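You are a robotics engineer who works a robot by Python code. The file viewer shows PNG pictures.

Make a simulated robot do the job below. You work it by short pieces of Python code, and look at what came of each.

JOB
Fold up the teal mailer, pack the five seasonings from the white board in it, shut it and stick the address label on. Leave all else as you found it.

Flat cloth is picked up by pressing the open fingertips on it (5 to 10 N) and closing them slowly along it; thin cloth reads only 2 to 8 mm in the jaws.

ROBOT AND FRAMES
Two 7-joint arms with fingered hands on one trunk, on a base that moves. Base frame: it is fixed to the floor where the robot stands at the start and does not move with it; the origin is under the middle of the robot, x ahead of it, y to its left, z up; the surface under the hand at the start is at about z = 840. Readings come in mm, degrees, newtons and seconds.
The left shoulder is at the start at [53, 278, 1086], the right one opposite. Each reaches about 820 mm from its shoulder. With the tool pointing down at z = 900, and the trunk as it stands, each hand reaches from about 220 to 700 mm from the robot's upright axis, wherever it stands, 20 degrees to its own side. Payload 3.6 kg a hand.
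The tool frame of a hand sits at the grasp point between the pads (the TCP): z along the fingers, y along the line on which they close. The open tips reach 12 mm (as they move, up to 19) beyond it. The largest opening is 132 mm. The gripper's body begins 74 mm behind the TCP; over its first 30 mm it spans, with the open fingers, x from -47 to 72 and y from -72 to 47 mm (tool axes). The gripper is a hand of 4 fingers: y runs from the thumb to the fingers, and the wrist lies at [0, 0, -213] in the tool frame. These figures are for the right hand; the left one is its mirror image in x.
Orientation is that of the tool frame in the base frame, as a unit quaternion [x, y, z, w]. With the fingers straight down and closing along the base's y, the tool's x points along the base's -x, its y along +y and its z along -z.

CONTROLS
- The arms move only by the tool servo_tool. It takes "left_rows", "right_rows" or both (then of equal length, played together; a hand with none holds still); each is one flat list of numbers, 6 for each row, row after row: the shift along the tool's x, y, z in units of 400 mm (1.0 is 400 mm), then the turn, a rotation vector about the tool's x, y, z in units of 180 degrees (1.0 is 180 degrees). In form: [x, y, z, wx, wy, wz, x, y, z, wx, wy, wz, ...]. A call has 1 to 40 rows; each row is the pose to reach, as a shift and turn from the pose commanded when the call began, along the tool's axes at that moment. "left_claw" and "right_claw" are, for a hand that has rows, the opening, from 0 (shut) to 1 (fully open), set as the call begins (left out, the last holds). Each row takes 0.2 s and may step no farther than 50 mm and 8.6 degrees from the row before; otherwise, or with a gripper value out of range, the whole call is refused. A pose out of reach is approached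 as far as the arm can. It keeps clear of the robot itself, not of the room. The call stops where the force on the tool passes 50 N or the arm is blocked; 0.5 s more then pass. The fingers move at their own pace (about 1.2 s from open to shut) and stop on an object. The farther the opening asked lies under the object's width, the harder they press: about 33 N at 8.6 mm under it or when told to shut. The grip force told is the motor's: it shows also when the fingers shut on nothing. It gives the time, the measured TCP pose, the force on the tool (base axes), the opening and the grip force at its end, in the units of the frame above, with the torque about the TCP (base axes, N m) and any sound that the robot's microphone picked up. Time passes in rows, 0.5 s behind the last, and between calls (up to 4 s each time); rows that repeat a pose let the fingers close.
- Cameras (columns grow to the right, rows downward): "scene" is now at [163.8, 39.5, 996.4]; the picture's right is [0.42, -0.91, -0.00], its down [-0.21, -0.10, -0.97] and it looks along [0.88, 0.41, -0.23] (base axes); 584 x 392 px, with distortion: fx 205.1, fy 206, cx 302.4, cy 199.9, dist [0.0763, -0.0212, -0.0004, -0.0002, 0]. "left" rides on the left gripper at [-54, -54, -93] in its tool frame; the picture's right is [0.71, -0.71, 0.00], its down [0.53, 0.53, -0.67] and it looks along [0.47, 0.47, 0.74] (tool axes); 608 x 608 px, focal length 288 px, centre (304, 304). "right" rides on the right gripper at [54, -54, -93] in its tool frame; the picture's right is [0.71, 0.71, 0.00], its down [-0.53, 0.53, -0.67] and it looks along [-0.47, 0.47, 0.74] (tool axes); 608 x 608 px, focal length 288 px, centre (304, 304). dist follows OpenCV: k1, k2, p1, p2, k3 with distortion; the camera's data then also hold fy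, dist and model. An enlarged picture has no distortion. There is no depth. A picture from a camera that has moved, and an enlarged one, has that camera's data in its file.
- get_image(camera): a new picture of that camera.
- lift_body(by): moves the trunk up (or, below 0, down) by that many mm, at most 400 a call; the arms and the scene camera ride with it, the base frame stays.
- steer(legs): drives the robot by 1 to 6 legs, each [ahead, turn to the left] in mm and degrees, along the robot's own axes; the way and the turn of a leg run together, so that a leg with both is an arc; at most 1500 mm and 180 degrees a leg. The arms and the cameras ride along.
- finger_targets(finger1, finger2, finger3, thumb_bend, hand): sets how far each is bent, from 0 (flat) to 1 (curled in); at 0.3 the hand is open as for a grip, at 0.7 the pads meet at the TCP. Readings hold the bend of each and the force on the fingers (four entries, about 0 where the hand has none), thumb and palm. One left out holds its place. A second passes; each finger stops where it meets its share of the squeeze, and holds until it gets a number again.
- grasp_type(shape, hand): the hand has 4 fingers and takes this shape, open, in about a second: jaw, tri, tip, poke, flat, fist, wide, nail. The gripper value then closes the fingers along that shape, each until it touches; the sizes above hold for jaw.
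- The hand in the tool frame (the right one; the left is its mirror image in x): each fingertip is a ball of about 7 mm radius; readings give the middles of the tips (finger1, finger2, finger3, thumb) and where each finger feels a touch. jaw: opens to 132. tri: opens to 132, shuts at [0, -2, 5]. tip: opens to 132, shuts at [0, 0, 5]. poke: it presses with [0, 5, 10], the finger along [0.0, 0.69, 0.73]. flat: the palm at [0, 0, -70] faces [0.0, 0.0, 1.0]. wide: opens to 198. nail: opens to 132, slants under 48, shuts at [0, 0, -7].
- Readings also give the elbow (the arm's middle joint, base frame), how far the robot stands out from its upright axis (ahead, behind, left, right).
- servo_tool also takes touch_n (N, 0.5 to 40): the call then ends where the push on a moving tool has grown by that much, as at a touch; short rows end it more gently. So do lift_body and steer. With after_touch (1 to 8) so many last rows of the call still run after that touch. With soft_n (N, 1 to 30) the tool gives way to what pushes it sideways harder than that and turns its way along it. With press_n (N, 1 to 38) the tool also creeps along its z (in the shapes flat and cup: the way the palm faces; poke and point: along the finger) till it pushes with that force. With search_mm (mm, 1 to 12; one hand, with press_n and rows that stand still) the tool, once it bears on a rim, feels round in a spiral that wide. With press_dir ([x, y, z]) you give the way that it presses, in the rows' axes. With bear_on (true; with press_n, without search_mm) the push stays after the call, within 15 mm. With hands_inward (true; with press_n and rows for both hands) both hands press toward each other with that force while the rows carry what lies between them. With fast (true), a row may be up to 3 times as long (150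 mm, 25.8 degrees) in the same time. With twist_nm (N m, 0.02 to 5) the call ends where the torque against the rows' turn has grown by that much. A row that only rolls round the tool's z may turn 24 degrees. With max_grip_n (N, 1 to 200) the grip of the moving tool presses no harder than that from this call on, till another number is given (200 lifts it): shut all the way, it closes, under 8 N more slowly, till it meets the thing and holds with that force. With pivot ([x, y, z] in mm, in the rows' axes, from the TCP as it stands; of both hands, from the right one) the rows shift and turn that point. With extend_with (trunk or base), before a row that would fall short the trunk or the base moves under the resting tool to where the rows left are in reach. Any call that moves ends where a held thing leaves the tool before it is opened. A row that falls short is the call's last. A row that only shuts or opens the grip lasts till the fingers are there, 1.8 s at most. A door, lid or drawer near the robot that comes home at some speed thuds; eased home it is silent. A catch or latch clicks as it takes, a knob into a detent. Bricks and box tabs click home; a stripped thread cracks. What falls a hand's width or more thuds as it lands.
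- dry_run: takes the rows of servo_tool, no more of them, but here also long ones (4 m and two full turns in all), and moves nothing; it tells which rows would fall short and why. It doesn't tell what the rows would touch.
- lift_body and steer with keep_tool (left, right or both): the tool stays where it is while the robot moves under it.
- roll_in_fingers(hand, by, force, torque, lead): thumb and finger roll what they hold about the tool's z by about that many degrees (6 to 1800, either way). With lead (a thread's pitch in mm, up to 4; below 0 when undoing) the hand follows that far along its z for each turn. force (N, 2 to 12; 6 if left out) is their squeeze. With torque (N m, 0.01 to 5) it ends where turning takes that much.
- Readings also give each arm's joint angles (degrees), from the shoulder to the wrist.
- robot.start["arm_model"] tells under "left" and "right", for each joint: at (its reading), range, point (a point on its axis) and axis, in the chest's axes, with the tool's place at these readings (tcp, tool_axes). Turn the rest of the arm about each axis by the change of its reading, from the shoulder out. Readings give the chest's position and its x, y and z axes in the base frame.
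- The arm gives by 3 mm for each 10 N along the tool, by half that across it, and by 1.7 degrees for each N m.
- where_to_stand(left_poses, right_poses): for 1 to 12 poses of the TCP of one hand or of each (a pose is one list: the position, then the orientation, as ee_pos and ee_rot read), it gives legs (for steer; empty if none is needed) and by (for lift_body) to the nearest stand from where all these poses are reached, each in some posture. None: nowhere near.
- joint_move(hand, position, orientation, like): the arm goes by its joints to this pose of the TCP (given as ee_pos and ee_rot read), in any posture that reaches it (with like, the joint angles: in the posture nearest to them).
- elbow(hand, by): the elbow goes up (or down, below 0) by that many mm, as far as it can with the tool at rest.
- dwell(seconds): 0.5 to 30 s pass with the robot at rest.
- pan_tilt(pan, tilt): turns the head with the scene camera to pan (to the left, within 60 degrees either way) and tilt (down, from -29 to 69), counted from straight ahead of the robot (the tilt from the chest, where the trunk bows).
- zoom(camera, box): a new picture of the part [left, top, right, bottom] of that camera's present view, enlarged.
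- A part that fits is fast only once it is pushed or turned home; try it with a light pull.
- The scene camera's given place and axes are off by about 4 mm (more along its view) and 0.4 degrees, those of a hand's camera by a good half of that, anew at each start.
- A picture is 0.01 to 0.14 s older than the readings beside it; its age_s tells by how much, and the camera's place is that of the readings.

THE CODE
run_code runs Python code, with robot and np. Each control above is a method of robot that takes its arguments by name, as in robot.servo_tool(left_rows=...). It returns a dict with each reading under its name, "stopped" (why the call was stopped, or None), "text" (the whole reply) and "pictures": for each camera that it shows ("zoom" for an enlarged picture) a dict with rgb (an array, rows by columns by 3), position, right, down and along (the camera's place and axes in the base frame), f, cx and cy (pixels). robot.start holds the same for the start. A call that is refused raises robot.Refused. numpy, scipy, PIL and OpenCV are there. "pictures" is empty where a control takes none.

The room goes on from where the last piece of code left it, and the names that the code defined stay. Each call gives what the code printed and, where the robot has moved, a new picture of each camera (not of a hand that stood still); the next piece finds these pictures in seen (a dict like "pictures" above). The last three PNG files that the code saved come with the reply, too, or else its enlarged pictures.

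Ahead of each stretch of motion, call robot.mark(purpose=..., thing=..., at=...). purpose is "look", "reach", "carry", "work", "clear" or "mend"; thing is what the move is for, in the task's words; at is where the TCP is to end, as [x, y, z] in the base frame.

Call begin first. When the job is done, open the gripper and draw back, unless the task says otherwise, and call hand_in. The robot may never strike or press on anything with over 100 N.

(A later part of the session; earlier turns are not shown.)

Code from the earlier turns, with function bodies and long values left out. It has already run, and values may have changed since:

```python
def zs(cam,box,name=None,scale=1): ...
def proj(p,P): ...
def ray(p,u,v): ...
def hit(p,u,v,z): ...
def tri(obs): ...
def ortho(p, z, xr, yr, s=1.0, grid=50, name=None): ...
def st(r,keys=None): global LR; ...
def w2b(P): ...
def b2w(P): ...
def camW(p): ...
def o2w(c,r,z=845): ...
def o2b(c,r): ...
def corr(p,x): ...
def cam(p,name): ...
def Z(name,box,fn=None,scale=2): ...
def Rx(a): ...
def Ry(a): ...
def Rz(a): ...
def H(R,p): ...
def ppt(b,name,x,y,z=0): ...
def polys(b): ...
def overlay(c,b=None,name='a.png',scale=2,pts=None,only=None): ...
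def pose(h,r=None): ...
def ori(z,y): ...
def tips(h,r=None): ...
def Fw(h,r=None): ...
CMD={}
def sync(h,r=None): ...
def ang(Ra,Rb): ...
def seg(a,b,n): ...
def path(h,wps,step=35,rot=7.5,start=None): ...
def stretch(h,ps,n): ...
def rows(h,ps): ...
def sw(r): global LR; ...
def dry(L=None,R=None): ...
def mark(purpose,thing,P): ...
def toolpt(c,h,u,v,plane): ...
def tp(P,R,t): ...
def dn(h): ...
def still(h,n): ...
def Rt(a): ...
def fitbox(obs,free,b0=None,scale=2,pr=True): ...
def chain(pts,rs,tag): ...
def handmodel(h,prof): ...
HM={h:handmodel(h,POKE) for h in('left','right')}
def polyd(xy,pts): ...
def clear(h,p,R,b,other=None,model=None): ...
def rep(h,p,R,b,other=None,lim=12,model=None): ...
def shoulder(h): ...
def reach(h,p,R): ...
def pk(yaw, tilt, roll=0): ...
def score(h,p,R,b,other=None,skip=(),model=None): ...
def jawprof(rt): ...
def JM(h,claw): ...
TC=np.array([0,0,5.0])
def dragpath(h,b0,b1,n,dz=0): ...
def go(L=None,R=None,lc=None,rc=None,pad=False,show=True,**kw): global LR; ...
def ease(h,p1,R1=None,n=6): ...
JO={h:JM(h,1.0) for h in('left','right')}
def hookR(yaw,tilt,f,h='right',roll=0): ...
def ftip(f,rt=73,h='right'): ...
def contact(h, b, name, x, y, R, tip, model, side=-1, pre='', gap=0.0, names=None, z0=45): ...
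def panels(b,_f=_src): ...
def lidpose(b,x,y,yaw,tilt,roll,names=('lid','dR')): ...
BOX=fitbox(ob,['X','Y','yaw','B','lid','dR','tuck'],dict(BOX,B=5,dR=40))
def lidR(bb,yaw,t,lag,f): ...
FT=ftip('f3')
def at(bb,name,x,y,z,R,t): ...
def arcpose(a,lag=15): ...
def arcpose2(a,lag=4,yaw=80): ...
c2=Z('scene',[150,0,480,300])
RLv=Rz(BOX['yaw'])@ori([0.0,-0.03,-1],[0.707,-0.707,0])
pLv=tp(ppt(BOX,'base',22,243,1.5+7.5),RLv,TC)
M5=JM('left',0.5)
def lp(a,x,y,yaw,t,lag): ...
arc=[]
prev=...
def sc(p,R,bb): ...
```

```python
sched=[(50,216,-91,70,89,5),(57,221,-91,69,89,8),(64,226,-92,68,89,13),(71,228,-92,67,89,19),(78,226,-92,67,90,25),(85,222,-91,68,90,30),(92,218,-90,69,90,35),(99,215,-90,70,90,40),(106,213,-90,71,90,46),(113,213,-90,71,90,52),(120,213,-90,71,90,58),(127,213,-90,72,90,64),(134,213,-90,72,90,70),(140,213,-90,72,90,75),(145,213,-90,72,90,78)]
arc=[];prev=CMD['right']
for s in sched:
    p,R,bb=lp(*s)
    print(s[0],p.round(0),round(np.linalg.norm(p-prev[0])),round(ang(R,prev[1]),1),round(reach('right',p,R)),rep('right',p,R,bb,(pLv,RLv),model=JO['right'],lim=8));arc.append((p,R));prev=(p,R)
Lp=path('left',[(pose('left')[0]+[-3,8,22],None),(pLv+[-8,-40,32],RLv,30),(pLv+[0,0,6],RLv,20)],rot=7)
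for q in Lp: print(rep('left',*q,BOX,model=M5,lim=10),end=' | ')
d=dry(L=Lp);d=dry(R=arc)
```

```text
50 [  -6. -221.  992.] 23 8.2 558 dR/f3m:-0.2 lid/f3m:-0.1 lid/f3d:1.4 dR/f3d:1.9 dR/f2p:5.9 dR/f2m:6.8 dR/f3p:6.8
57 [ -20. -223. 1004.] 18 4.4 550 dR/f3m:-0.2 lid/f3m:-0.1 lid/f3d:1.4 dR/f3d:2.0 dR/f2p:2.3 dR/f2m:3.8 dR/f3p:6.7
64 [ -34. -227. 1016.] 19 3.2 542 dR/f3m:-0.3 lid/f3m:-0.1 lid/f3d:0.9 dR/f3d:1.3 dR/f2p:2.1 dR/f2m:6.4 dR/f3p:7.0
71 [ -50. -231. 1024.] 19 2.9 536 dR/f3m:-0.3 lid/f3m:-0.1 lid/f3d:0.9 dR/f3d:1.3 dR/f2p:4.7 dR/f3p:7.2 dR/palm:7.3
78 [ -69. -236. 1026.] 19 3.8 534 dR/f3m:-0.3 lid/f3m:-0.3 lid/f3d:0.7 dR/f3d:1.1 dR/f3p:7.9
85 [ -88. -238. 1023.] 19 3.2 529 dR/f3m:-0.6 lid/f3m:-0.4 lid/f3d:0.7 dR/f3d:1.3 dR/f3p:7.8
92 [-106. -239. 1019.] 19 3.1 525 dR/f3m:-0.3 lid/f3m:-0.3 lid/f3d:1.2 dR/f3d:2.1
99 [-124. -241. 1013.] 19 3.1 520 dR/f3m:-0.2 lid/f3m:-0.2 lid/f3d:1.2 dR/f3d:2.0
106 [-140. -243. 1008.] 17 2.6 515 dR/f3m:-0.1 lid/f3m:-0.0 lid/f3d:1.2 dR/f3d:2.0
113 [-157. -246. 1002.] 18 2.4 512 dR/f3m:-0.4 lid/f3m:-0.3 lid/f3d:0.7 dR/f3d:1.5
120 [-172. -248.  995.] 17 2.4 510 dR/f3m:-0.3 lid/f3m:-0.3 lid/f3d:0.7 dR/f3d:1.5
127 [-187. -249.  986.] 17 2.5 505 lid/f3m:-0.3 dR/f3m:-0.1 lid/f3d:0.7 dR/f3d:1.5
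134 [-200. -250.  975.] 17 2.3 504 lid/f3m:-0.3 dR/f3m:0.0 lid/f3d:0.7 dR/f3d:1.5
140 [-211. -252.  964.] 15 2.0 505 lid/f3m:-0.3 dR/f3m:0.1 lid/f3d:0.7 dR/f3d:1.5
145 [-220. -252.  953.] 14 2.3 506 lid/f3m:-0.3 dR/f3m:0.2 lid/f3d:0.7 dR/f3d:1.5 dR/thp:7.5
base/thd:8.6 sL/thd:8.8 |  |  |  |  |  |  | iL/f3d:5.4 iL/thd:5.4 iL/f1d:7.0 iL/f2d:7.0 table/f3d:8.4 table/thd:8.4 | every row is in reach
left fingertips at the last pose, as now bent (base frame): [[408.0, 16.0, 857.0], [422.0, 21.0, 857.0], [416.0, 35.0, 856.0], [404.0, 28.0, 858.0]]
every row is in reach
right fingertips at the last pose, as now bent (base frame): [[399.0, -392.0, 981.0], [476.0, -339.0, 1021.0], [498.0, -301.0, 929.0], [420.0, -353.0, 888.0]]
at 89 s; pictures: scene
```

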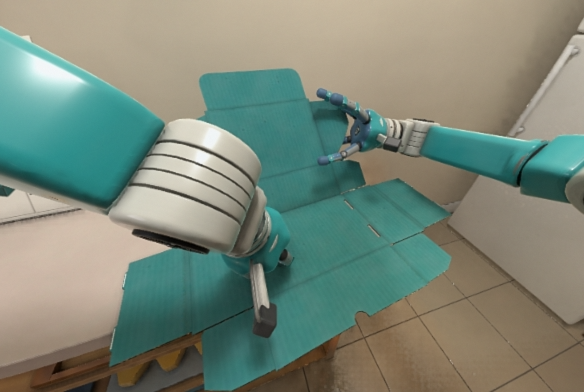

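```python
mark('reach','teal mailer',pLv)
r=go(path('left',[(pose('left')[0]+[-3,6,20],None),(pLv+[-6,-60,30],RLv,32)],rot=7),show=False)
r=go(path('left',[(pLv+[0,-10,22],RLv,20),(pLv+[0,0,6],RLv,10)]),lc=0.5,show=False)
r=go(L=still('left',8),press_n=32,press_dir=dn('left'),bear_on=True)
print(tips('left').round(0))
c2=Z('scene',[80,40,480,392]);overlay(c2,BOX,'b.png');
```

```text
t=93.8 stopped=None chestz=1254.8
 l: p[-124.7  112.3  855.4] z[ 0.   -0.01 -1.  ] y[ 0.74 -0.67  0.01] F[-3.2  5.3 33.6] w64.9 ff[7.4, 0.6, 11.5, 0.1, 13.8, 0.0] q[  86   29 -111   96  -96   51 -138]
 r: p[  11.8 -213.   982.1] z[0.24 0.95 0.18] y[ 0.76 -0.3   0.58] F[-0.1 -0.6 -1.1] w131.7 ff[0.0, 0.0, 0.3, 0.1, 0.0, 0.0] q[ 24  30 -12  58 137 -76 -50]
 >> left_mean force: [-3.41, 2.36, 24.69]
 >> left_still pressing with: 32
 >> left_touch: [[-39.9, -2.1, 13.8], [2.4, 39.7, 12.9], [38.3, -2.0, 12.8], [1.1, -43.4, 11.8]]
 >> right_mean force: [0.02, -0.26, -0.3]
 >> left joints allow a turn about the tool's z of: [30.0, -350.0]
[[-150.   83.  850.]
 [ -95.   86.  850.]
 [ -99.  141.  851.]
 [-154.  138.  849.]]
at 94 s; pictures: scene, left, b.png
```

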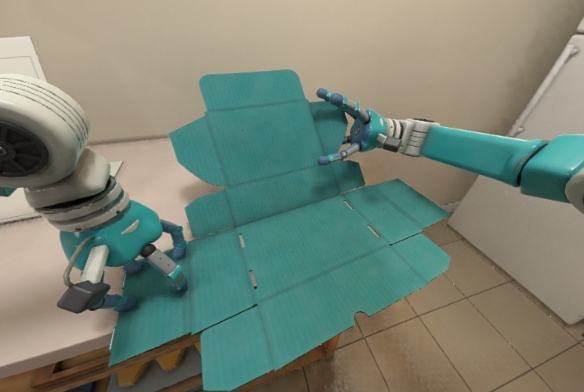

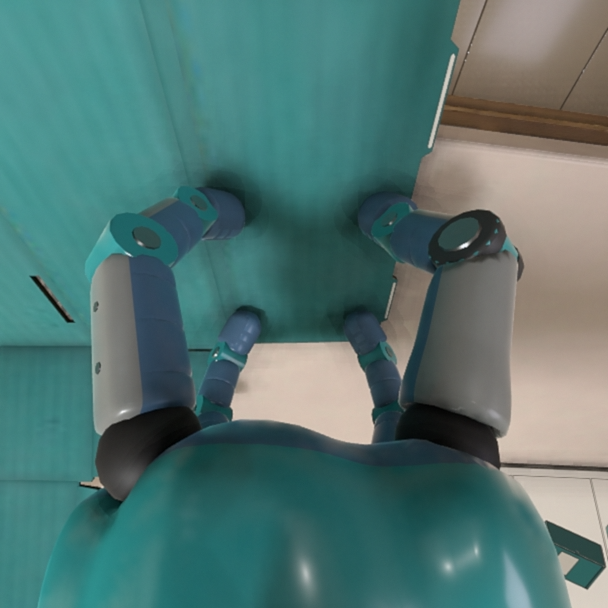

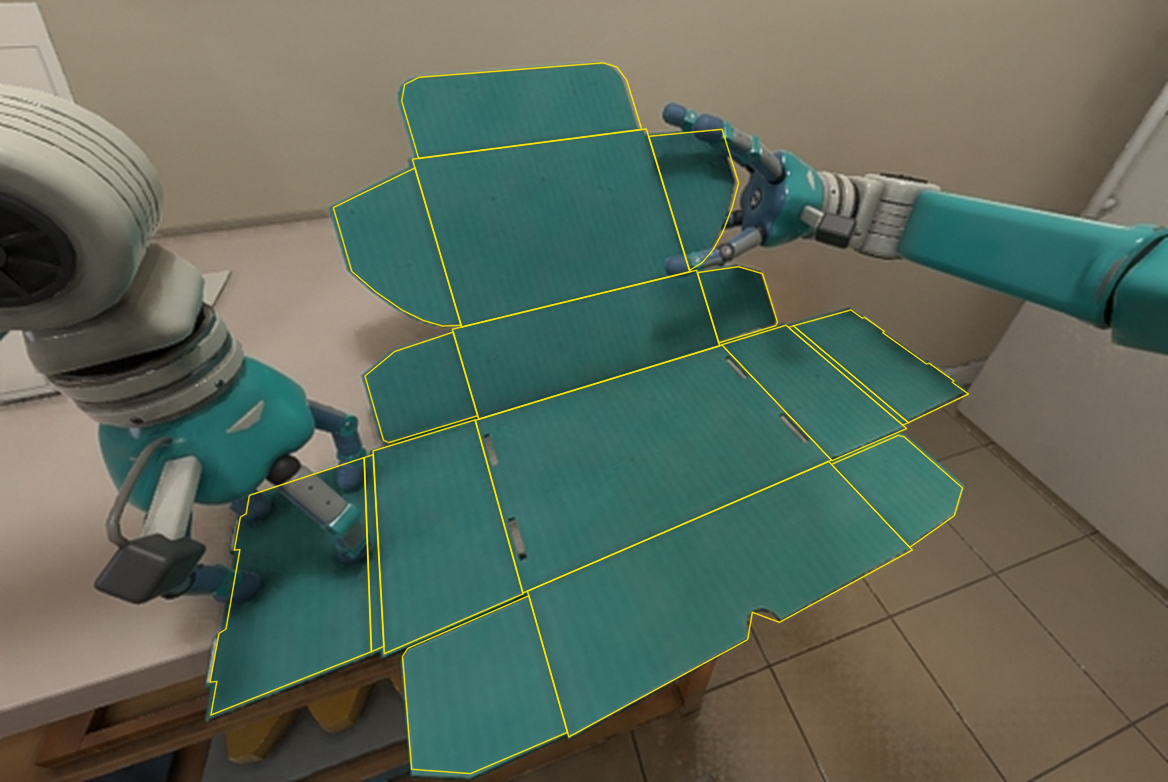

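```python
mark('work','teal mailer',arc[-1][0])
r=go(R=path('right',arc,step=45,rot=8.55))
c2=Z('scene',[80,40,500,392]);overlay(c2,dict(BOX,B=148),'b.png');
```

```text
t=97.3 stopped=None chestz=1253.4
 l: p[-124.7  112.   855.3] z[ 0.01 -0.01 -1.  ] y[ 0.74 -0.67  0.01] F[-3.2  3.7 32.5] w65.9 ff[6.5, 0.1, 18.0, 0.0, 8.3, 0.1] q[  86   28 -111   96  -96   51 -138]
 r: p[-219.1 -252.1  952.7] z[-0.3   0.94  0.18] y[ 0.39 -0.05  0.92] F[2.7 1.1 4.2] w131.6 ff[0.0, 0.0, 4.0, 0.0, 0.0, 0.1] q[   3   35   -9   79  133 -106  -78]
 >> left_still pressing with: 32
 >> left_touch: [[-39.7, -3.4, 12.8], -, [39.6, -2.9, 12.9], [0.0, -43.2, 11.6]]
 >> right_touch: [-, -, [-70.8, -4.5, -12.0], -]
 >> right joints allow a turn about the tool's z of: [270.0, -100.0]
at 97 s; pictures: scene, right, b.png
```

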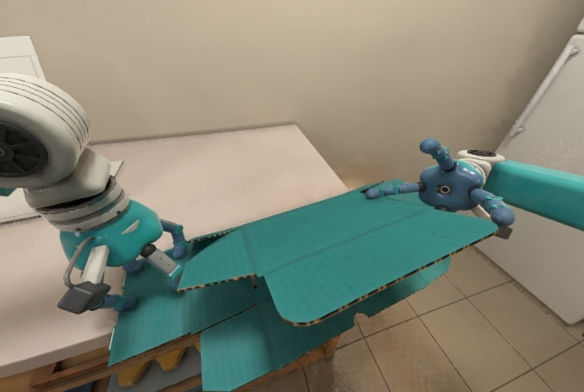

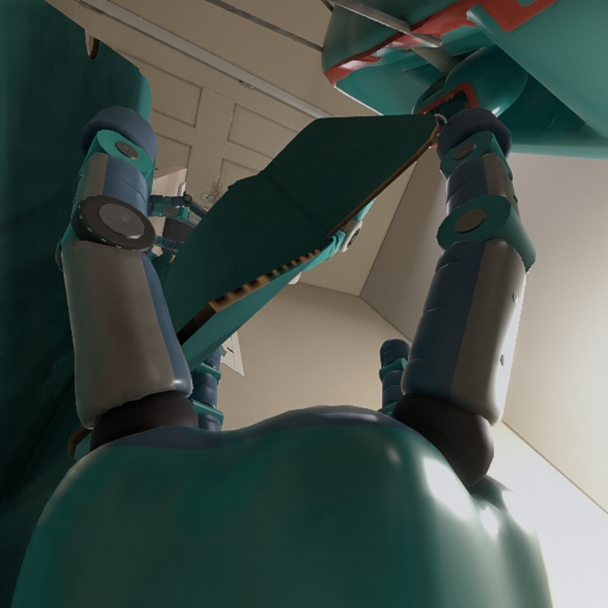

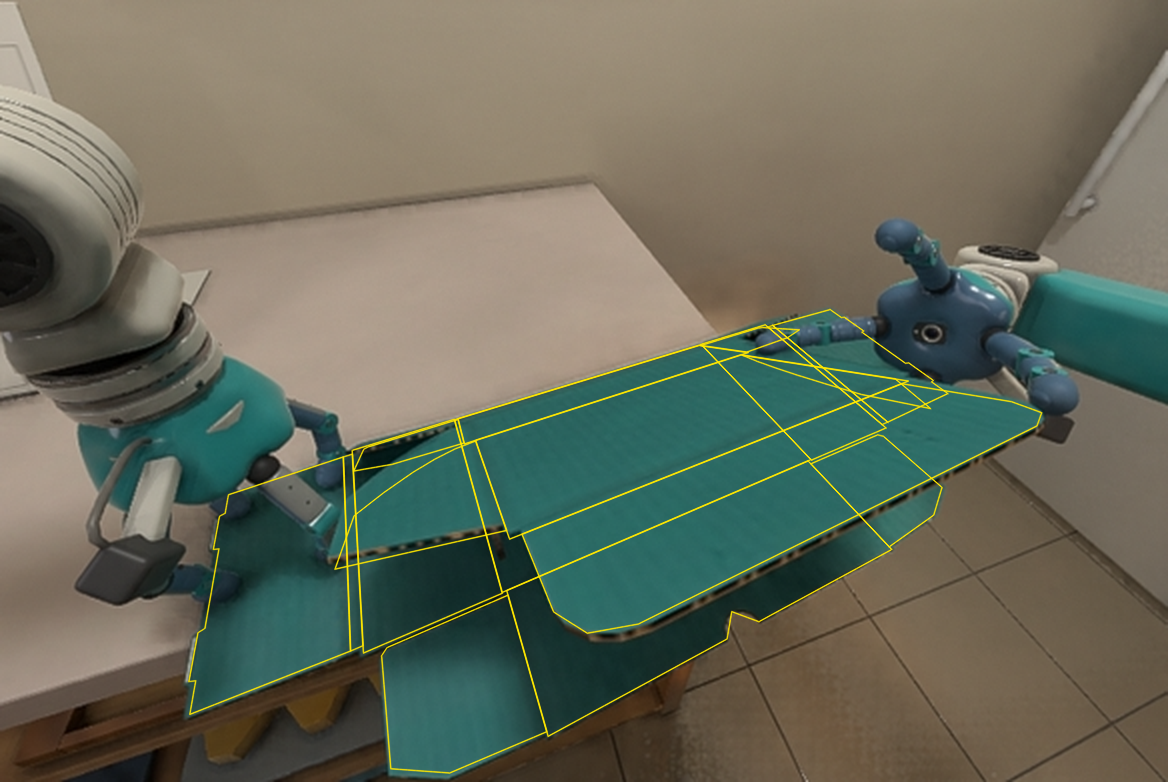

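```python
cA=Z('scene',[150,200,330,340],'a.png');cB=Z('left',[0,200,330,560],'b.png',1.6)
r=robot.dwell(seconds=2.0);sw(r)
cC=Z('scene',[150,200,330,340],'c.png')
```

```text
t=99.9 stopped=None chestz=1253.3
 l: p[-124.7  112.   855.2] z[ 0.01 -0.01 -1.  ] y[ 0.74 -0.67  0.01] F[-2.4  3.5 31.9] w66.0 ff[6.6, 0.1, 12.8, 0.0, 12.7, 0.0] q[  86   28 -111   96  -96   51 -138]
 r: p[-218.7 -252.5  952.5] z[-0.3   0.94  0.18] y[ 0.39 -0.05  0.92] F[0.9 0.1 2.7] w131.7 ff[0.0, 0.0, 2.6, 0.1, 0.1, 0.1] q[   3   35   -9   79  133 -106  -78]
 >> left_mean force: [-3.77, 2.33, 31.96]
 >> left_still pressing with: 32
 >> left_touch: [[-39.5, -1.8, 12.8], -, [39.9, -1.6, 11.9], [0.5, -42.9, 11.1]]
 >> right_mean force: [1.86, 0.75, 2.24]
 >> right_touch: [-, -, [-68.9, -4.3, -11.2], -]
at 100 s; pictures: scene, a.png, b.png, c.png
```

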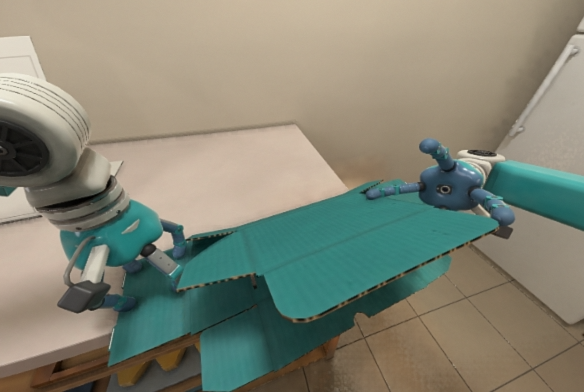

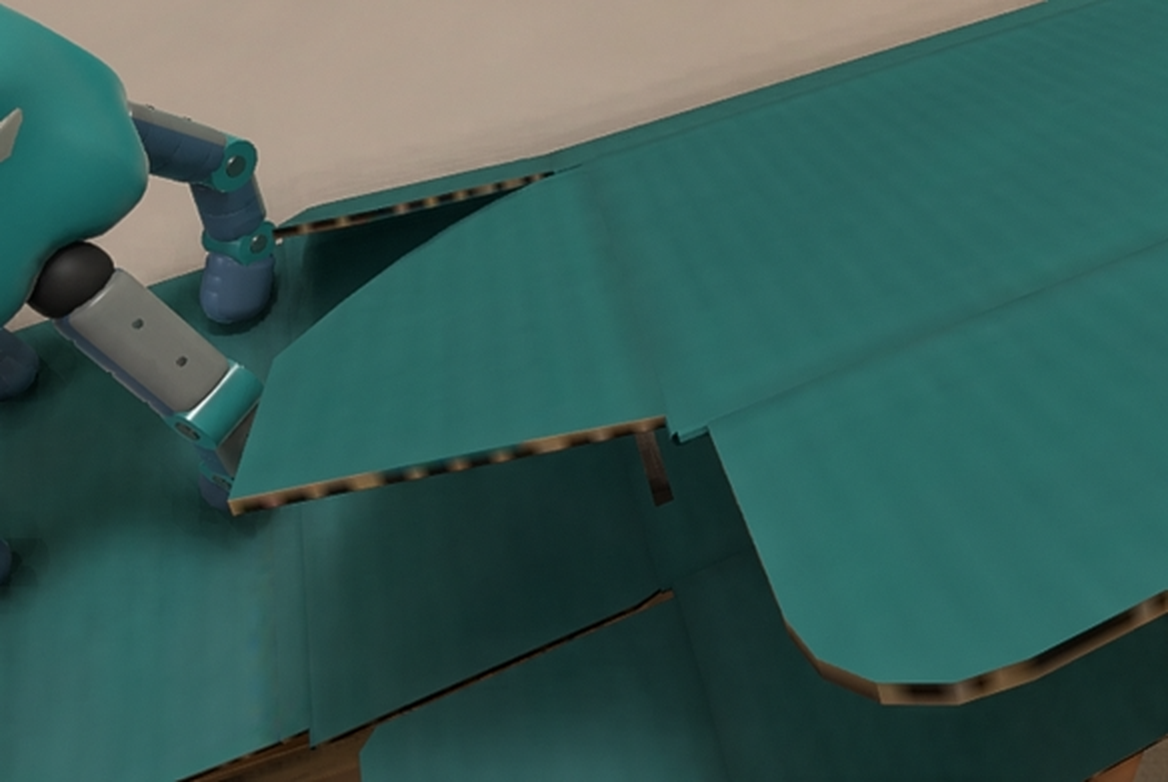

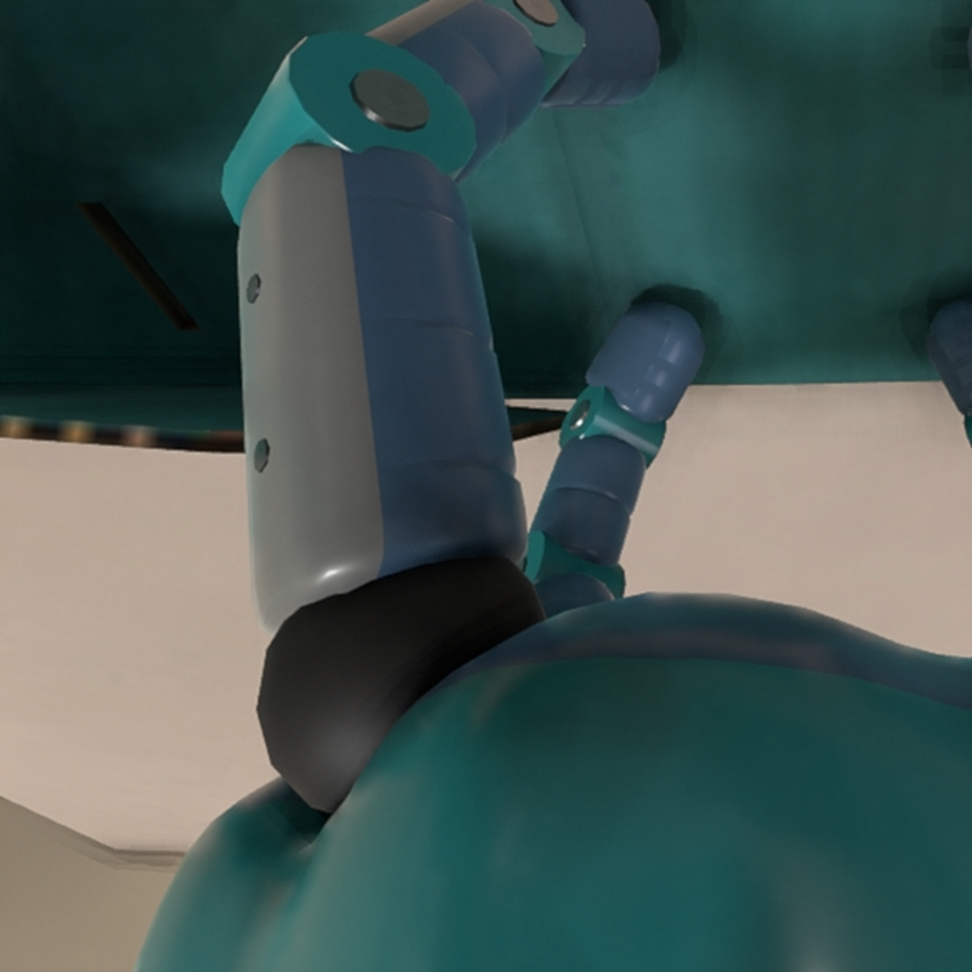

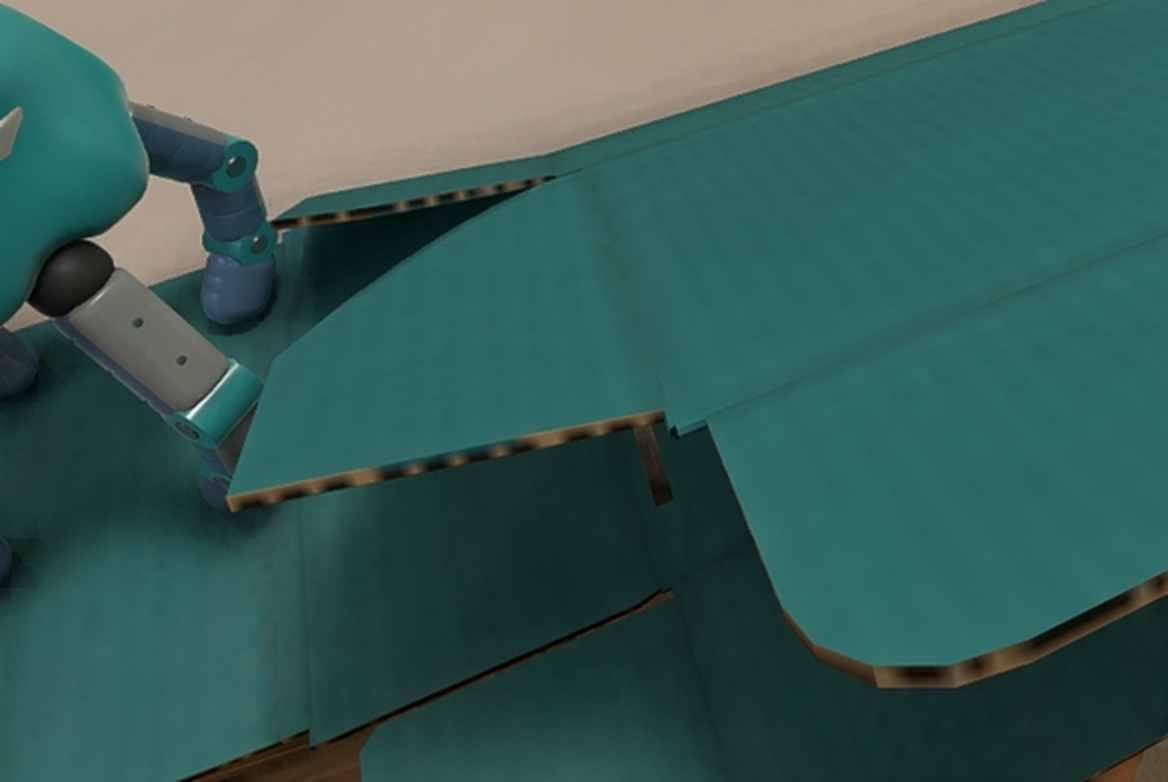

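```python
ob=[(cC,(230,503),('dL',270,176.5,0)),(cC,(664,415),('dL',293,109,0)),(cC,(676,433),('lid',300.7,109,0)),(cC,(878,677),('tuck',371.3,85,0)),(cC,(273,224),('eBL',134,188,0)),(cC,(555,179),('B',151,116.5,0)),(cC,(672,592),('base',-77.5,117,1.5)),(cC,(662,503),('base',-55.5,113.3,1.5)),(cC,(312,746),('sL',-76.5,197,1.5))]
bb=fitbox(ob,['X','Y','B','lid','eBL','dL'],dict(BOX,B=140,lid=10))
mark('work','teal mailer',arc[7][0])
r=go(R=path('right',[arc[i] for i in(13,11,9,7)],step=45,rot=8.55))
c2=Z('scene',[100,0,500,350]);overlay(c2,dict(BOX,B=102),'b.png');
```

```text
{'X': -130.4, 'Y': -126.3, 'B': 141.2, 'lid': 9.4, 'eBL': -7.1, 'dL': 1.0} res [-15.   6. -24.  -2. -29.   3.  79. -12. -11.   2. -12.   3. -18.  -9. -16.  -7. -17. -14.]
t=101.8 stopped=None chestz=1253.4
 l: p[-123.1  113.1  855.8] z[ 0.01 -0.01 -1.  ] y[ 0.74 -0.67  0.01] F[-2.9  3.4 32.4] w66.8 ff[6.9, 0.0, 14.9, 0.0, 9.9, 0.0] q[  86   28 -111   96  -96   51 -138]
 r: p[-122.9 -245.6 1013. ] z[-0.1   0.94  0.34] y[ 0.53 -0.24  0.81] F[ 0.1 -0.3  0. ] w131.6 ff[0.0, 0.0, 0.4, 0.0, 0.1, 0.0] q[ 12  32  -6  73 142 -96 -64]
 >> left_still pressing with: 32
 >> left_touch: [[-40.3, -3.2, 12.7], -, [39.7, -1.8, 13.0], [0.2, -43.4, 11.1]]
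 >> right_touch: [-, -, [-65.5, -5.3, -10.5], -]
 >> right joints allow a turn about the tool's z of: [250.0, -120.0]
at 102 s; pictures: scene, right, b.png
```

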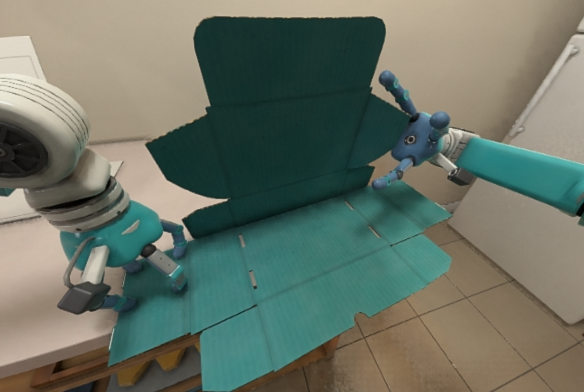

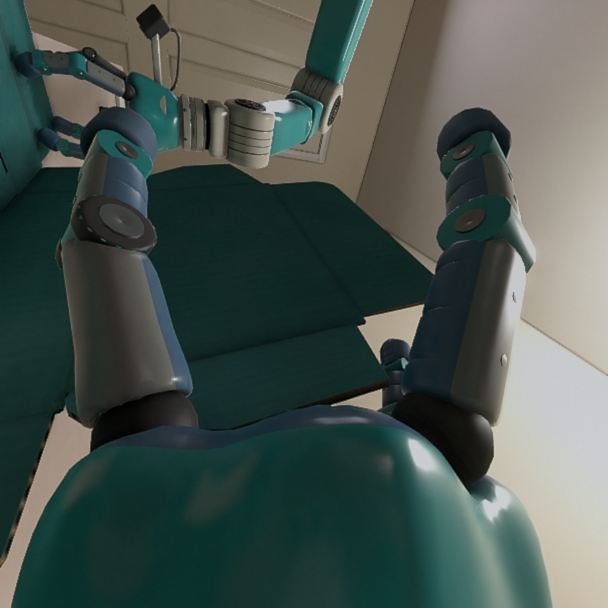

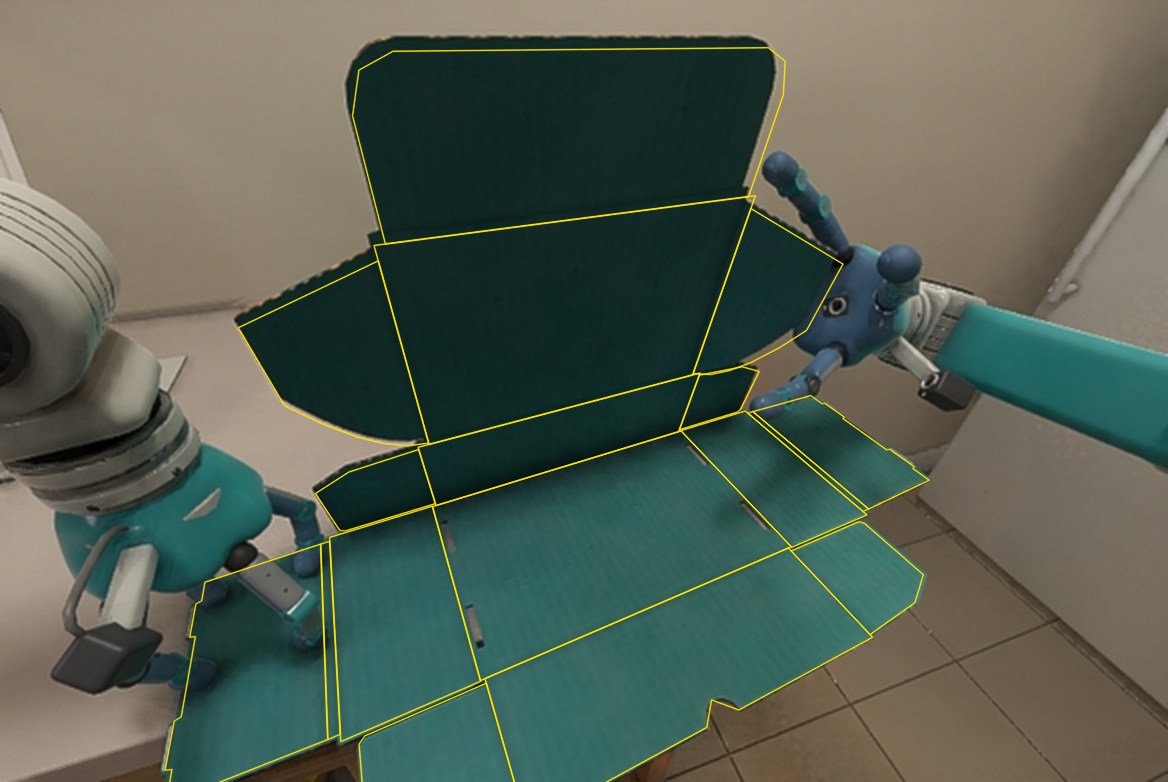

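```python
r=go(R=path('right',[arc[i] for i in(6,5,4)],step=45,rot=8.55))
c2=Z('scene',[100,0,500,350]);overlay(c2,dict(BOX,B=84),'b.png');
c3=cam(seen['right'],'right');overlay(c3,dict(BOX,B=84),'c.png',1.3);
```

```text
t=102.9 stopped=None chestz=1253.5
 l: p[-123.1  113.1  855.9] z[ 0.01 -0.01 -1.  ] y[ 0.74 -0.67  0.01] F[-3.   3.2 30.6] w66.7 ff[10.0, 0.0, 12.7, 0.0, 8.5, 0.0] q[  86   28 -111   96  -96   51 -138]
 r: p[ -69.2 -232.1 1028. ] z[0.03 0.93 0.38] y[ 0.6  -0.32  0.73] F[ 0.3 -0.   0. ] w131.6 ff[0.0, 0.1, 0.1, 0.1, 0.1, 0.0] q[ 17  29  -6  68 143 -89 -59]
 >> left_still pressing with: 32
 >> left_touch: [[-40.2, -1.6, 12.6], -, [40.0, -2.1, 13.1], [0.5, -42.9, 11.6]]
 >> right joints allow a turn about the tool's z of: [240.0, -120.0]
at 103 s; pictures: scene, right, b.png, c.png
```

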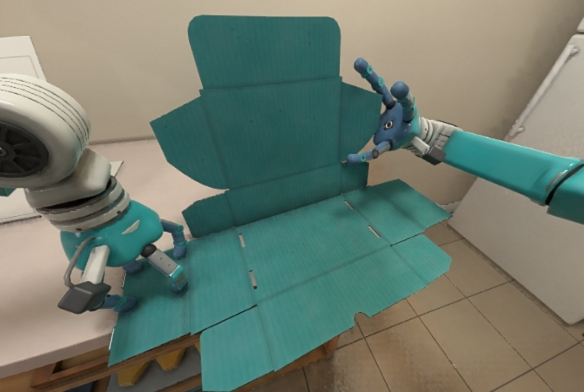

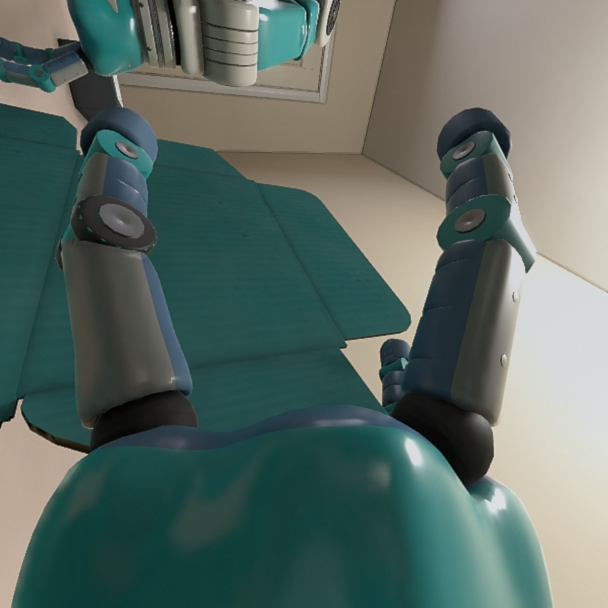

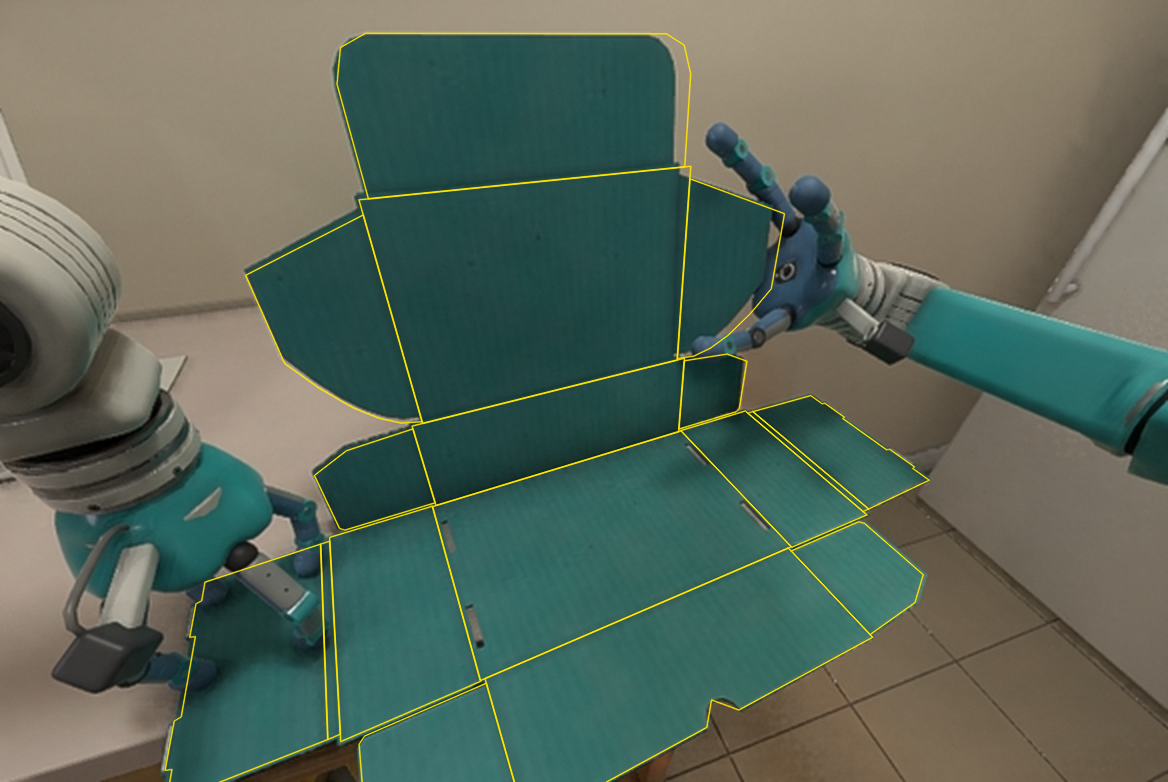

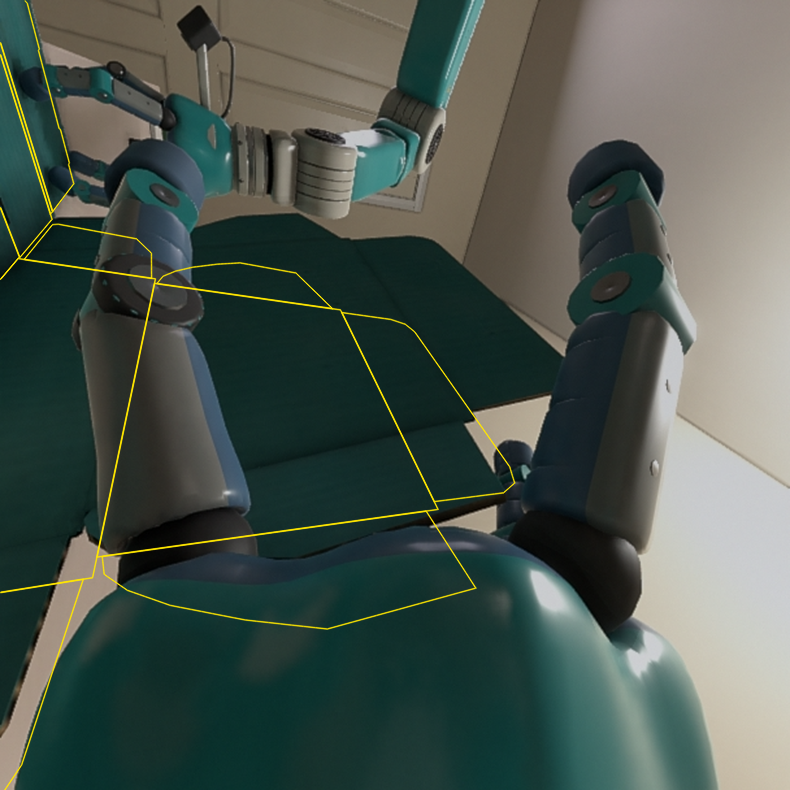

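```python
BOX.update(B=80.5,lid=0,dR=36)
JC={h:JM(h,0.06) for h in('left','right')};HM.update(JC)
def cone(h,yaw,tilt,roll=45): return pk(yaw,tilt)@Rz(roll if h=='right' else -roll)
def show(h,ps,bs,other=None,model=None,lim=10,prev=None):
    prev=prev or CMD[h]
    for (p,R),bb in zip(ps,bs):
        print(p.round(0),round(np.linalg.norm(p-prev[0])),round(ang(R,prev[1])),round(reach(h,p,R)),rep(h,p,R,bb,other,model=model or JC[h],lim=lim));prev=(p,R)
ps=[];bs=[]
for B_,ph,yaw,tilt in[(80.5,0,102,60),(92,3,102,60),(94,15,100,60),(93,32,97,60),(92,50,93,60),(89,68,87,60),(85,86,80,59),(80,103,73,57),(74,119,66,55),(69,133,60,53),(66,143,56,51),(64,150,53,50)]:
    bb=dict(BOX,B=B_,eBR=ph);R=cone('right',yaw+3,tilt)
    ps.append((contact('right',bb,'eBR',116,-169,R,TC,JC['right'],z0=40),R));bs.append(bb)
show('right',ps,bs,prev=ps[0])
p0,R0=CMD['right']
out=(p0-R0[:,2]*72+[4,0,0],R0)
preE=(ps[0][0]+[10,-42,8],ps[0][1])
pa=path('right',[out,(out[0]+[0,-28,-25],None)],step=30)
show('right',pa,[BOX]*9,model=JO['right'])
pb=path('right',[preE,(ps[0][0]+[9,-8,0],None)],step=30,start=pa[-1])
show('right',pb,[BOX]*20,model=JM('right',0.6),prev=pa[-1])
```

```text
[ -16. -298.  880.] 0 0 608 eBR/f1m:-0.1 eBR/f1d:5.3 eBR/f1p:8.0 eBR/thd:9.1 eBR/thm:9.3
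[ -33. -300.  884.] 18 0 593 eBR/f1d:-0.0 eBR/f1m:0.5 eBR/thd:1.5 eBR/thm:4.9
[ -47. -302.  884.] 14 2 578 eBR/f1d:-0.5 eBR/thd:1.9 eBR/f1m:3.9 eBR/thm:8.1
[ -62. -301.  883.] 16 3 559 eBR/f1d:-0.5 eBR/thd:3.8 eBR/f1m:7.5
[ -78. -295.  883.] 17 4 536 eBR/f1d:-0.4 eBR/thd:5.5 eBR/f2d:8.9
[ -90. -283.  885.] 17 6 507 eBR/f1d:-0.1 eBR/f2d:6.4 eBR/thd:7.0
[ -97. -268.  888.] 17 7 475 eBR/f1d:-0.1 eBR/f2d:3.7 eBR/thd:7.7
[ -97. -250.  893.] 18 7 444 eBR/f1d:-0.3 eBR/f2d:0.8 eBR/thd:7.6 eBR/f3d:8.7
[ -91. -234.  897.] 18 7 420 eBR/f2d:-0.4 eBR/f1d:0.7 eBR/f3d:6.7 eBR/thd:7.8
[ -83. -222.  899.] 15 6 404 eBR/f2d:-0.2 eBR/f1d:2.7 eBR/f3d:5.7 eBR/thd:8.6
[ -76. -213.  898.] 11 4 396 eBR/f2d:-0.3 eBR/f1d:3.8 eBR/f3d:4.6 eBR/thd:8.7
[ -71. -208.  897.] 8 3 393 eBR/f2d:-0.3 eBR/f3d:3.8 eBR/f1d:4.6 eBR/thd:8.7
[ -69. -254. 1019.] 24 0 544 lid/f3d:8.2 dR/f3d:8.4
[ -68. -277. 1010.] 24 0 558 
[ -67. -299. 1001.] 24 0 572 
[ -67. -313.  988.] 19 0 585 
[ -67. -327.  976.] 19 0 599 
[ -60. -328.  965.] 13 7 605 
[ -52. -330.  954.] 13 7 610 
[ -44. -332.  943.] 13 7 614 
[ -37. -333.  932.] 13 7 617 
[ -29. -335.  921.] 13 7 620 
[ -22. -337.  910.] 13 7 623 
[ -14. -338.  899.] 13 7 625 
[  -6. -340.  888.] 13 7 628 
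[  -7. -323.  884.] 17 0 623 eBR/f1d:3.1 iR/thd:8.8
[  -7. -306.  880.] 17 0 618 eBR/f1d:-1.4 sR/thd:3.8 eBR/f1m:3.9 eBR/thd:6.8 tR/thd:6.8 iR/thd:7.1
at 103 s; pictures: none, as the robot has not moved
```

```python
ps=[];bs=[]
for B_,ph,yaw,tilt in[(80.5,0,90,52),(92,3,92,55),(94,15,93,57),(93,32,93,58),(92,50,91,58),(89,68,86,58),(85,86,80,58),(80,103,73,57),(74,119,66,55),(69,133,60,53),(66,143,56,51),(64,150,53,50)]:
    bb=dict(BOX,B=B_,eBR=ph);R=cone('right',yaw+3,tilt)
    ps.append((contact('right',bb,'eBR',116,-169,R,TC,JC['right'],z0=40),R));bs.append(bb)
show('right',ps[:5],bs,prev=ps[0])
preE=(ps[0][0]+[4,-30,22],cone('right',86,50))
pa=path('right',[out,(out[0]+[0,-22,-12],None)],step=30)
pb=path('right',[(preE[0]+[-14,-4,30],cone('right',86,56)),preE,(ps[0][0]+[7,-8,3],cone('right',89,51))],step=20,start=pa[-1])
show('right',pb,[BOX]*20,model=JM('right',0.4),prev=pa[-1])
d=dry(R=pa+pb+ps)
```

```text
[ -11. -297.  879.] 0 0 565 eBR/f1m:-0.0 eBR/f1p:4.8 eBR/thm:8.1
[ -31. -299.  885.] 21 4 559 eBR/f1m:-0.0 eBR/thm:3.1 eBR/f1d:3.3 eBR/thd:3.6
[ -47. -302.  884.] 16 2 555 eBR/f1d:-0.0 eBR/thd:1.7 eBR/f1m:2.0 eBR/thm:6.1
[ -62. -301.  883.] 16 1 545 eBR/f1d:-0.2 eBR/thd:3.9 eBR/f1m:6.5
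[ -78. -295.  883.] 17 2 526 eBR/f1d:-0.2 eBR/thd:5.9 eBR/f2d:9.5
[ -61. -322.  982.] 9 7 584 
[ -56. -323.  974.] 9 7 578 
[ -50. -325.  967.] 9 7 572 
[ -44. -326.  960.] 9 7 565 
[ -39. -327.  953.] 9 7 559 
[ -33. -329.  946.] 9 7 552 
[ -27. -330.  938.] 9 7 545 
[ -21. -331.  931.] 9 7 539 
[ -14. -329.  916.] 17 3 543 
[  -7. -327.  901.] 17 3 549 eBR/f1d:6.2
[  -6. -316.  892.] 15 2 554 eBR/f1d:-1.3 eBR/f1m:8.6 eBR/thd:8.6
[  -4. -305.  882.] 15 2 561 eBR/f1m:-0.9 eBR/f1d:-0.2 eBR/thd:5.9
every row is in reach
right fingertips at the last pose, as now bent (base frame): [[534.0, -209.0, 931.0], [634.0, -233.0, 931.0], [619.0, -297.0, 852.0], [518.0, -273.0, 853.0]]
at 103 s; pictures: scene
```

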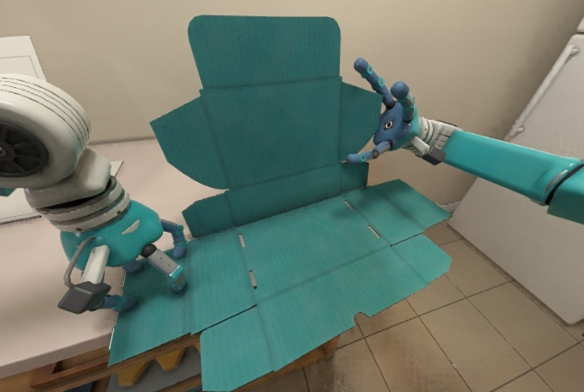

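```python
mark('clear','teal mailer',pa[-1][0])
r=go(R=pa,show=False)
pb=path('right',[(preE[0]+[-14,-4,30],cone('right',86,56)),preE,(ps[0][0]+[7,-8,3],cone('right',89,51))]+ps,step=22)
mark('work','teal mailer',ps[-1][0])
r=go(R=pb,rc=0.06)
c2=Z('scene',[200,60,470,300]);overlay(c2,bs[-1],'b.png');
c3=Z('right',[100,60,500,420]);overlay(c3,bs[-1],'c.png',1.4);
```

```text
t=109.4 stopped=None chestz=1253.6
 l: p[-122.8  112.1  853.7] z[-0.   -0.01 -1.  ] y[ 0.74 -0.67  0.  ] F[-0.3  3.3 31.4] w61.3 ff[3.2, 2.5, 4.5, 0.0, 20.7, 0.0] q[  86   28 -111   95  -95   51 -139]
 r: p[ -71.8 -204.4  898.5] z[ 0.43  0.64 -0.64] y[ 0.84 -0.02  0.54] F[-0.2 -0.3 -0.1] w9.0 ff[0.1, 0.6, 0.0, 0.1, 0.1, 0.0] q[ 10  50 -29 110  67 -43  21]
 >> left_still pressing with: 32
 >> left_touch: [[-34.0, -0.9, 11.1], [1.1, 33.9, 11.4], [30.9, -1.2, 11.6], [0.5, -40.1, 11.3]]
 >> right_touch: [-, [0.6, 8.9, 13.9], -, -]
 >> right joints allow a turn about the tool's z of: [190.0, -360.0]
at 109 s; pictures: scene, right, left, b.png, c.png
```

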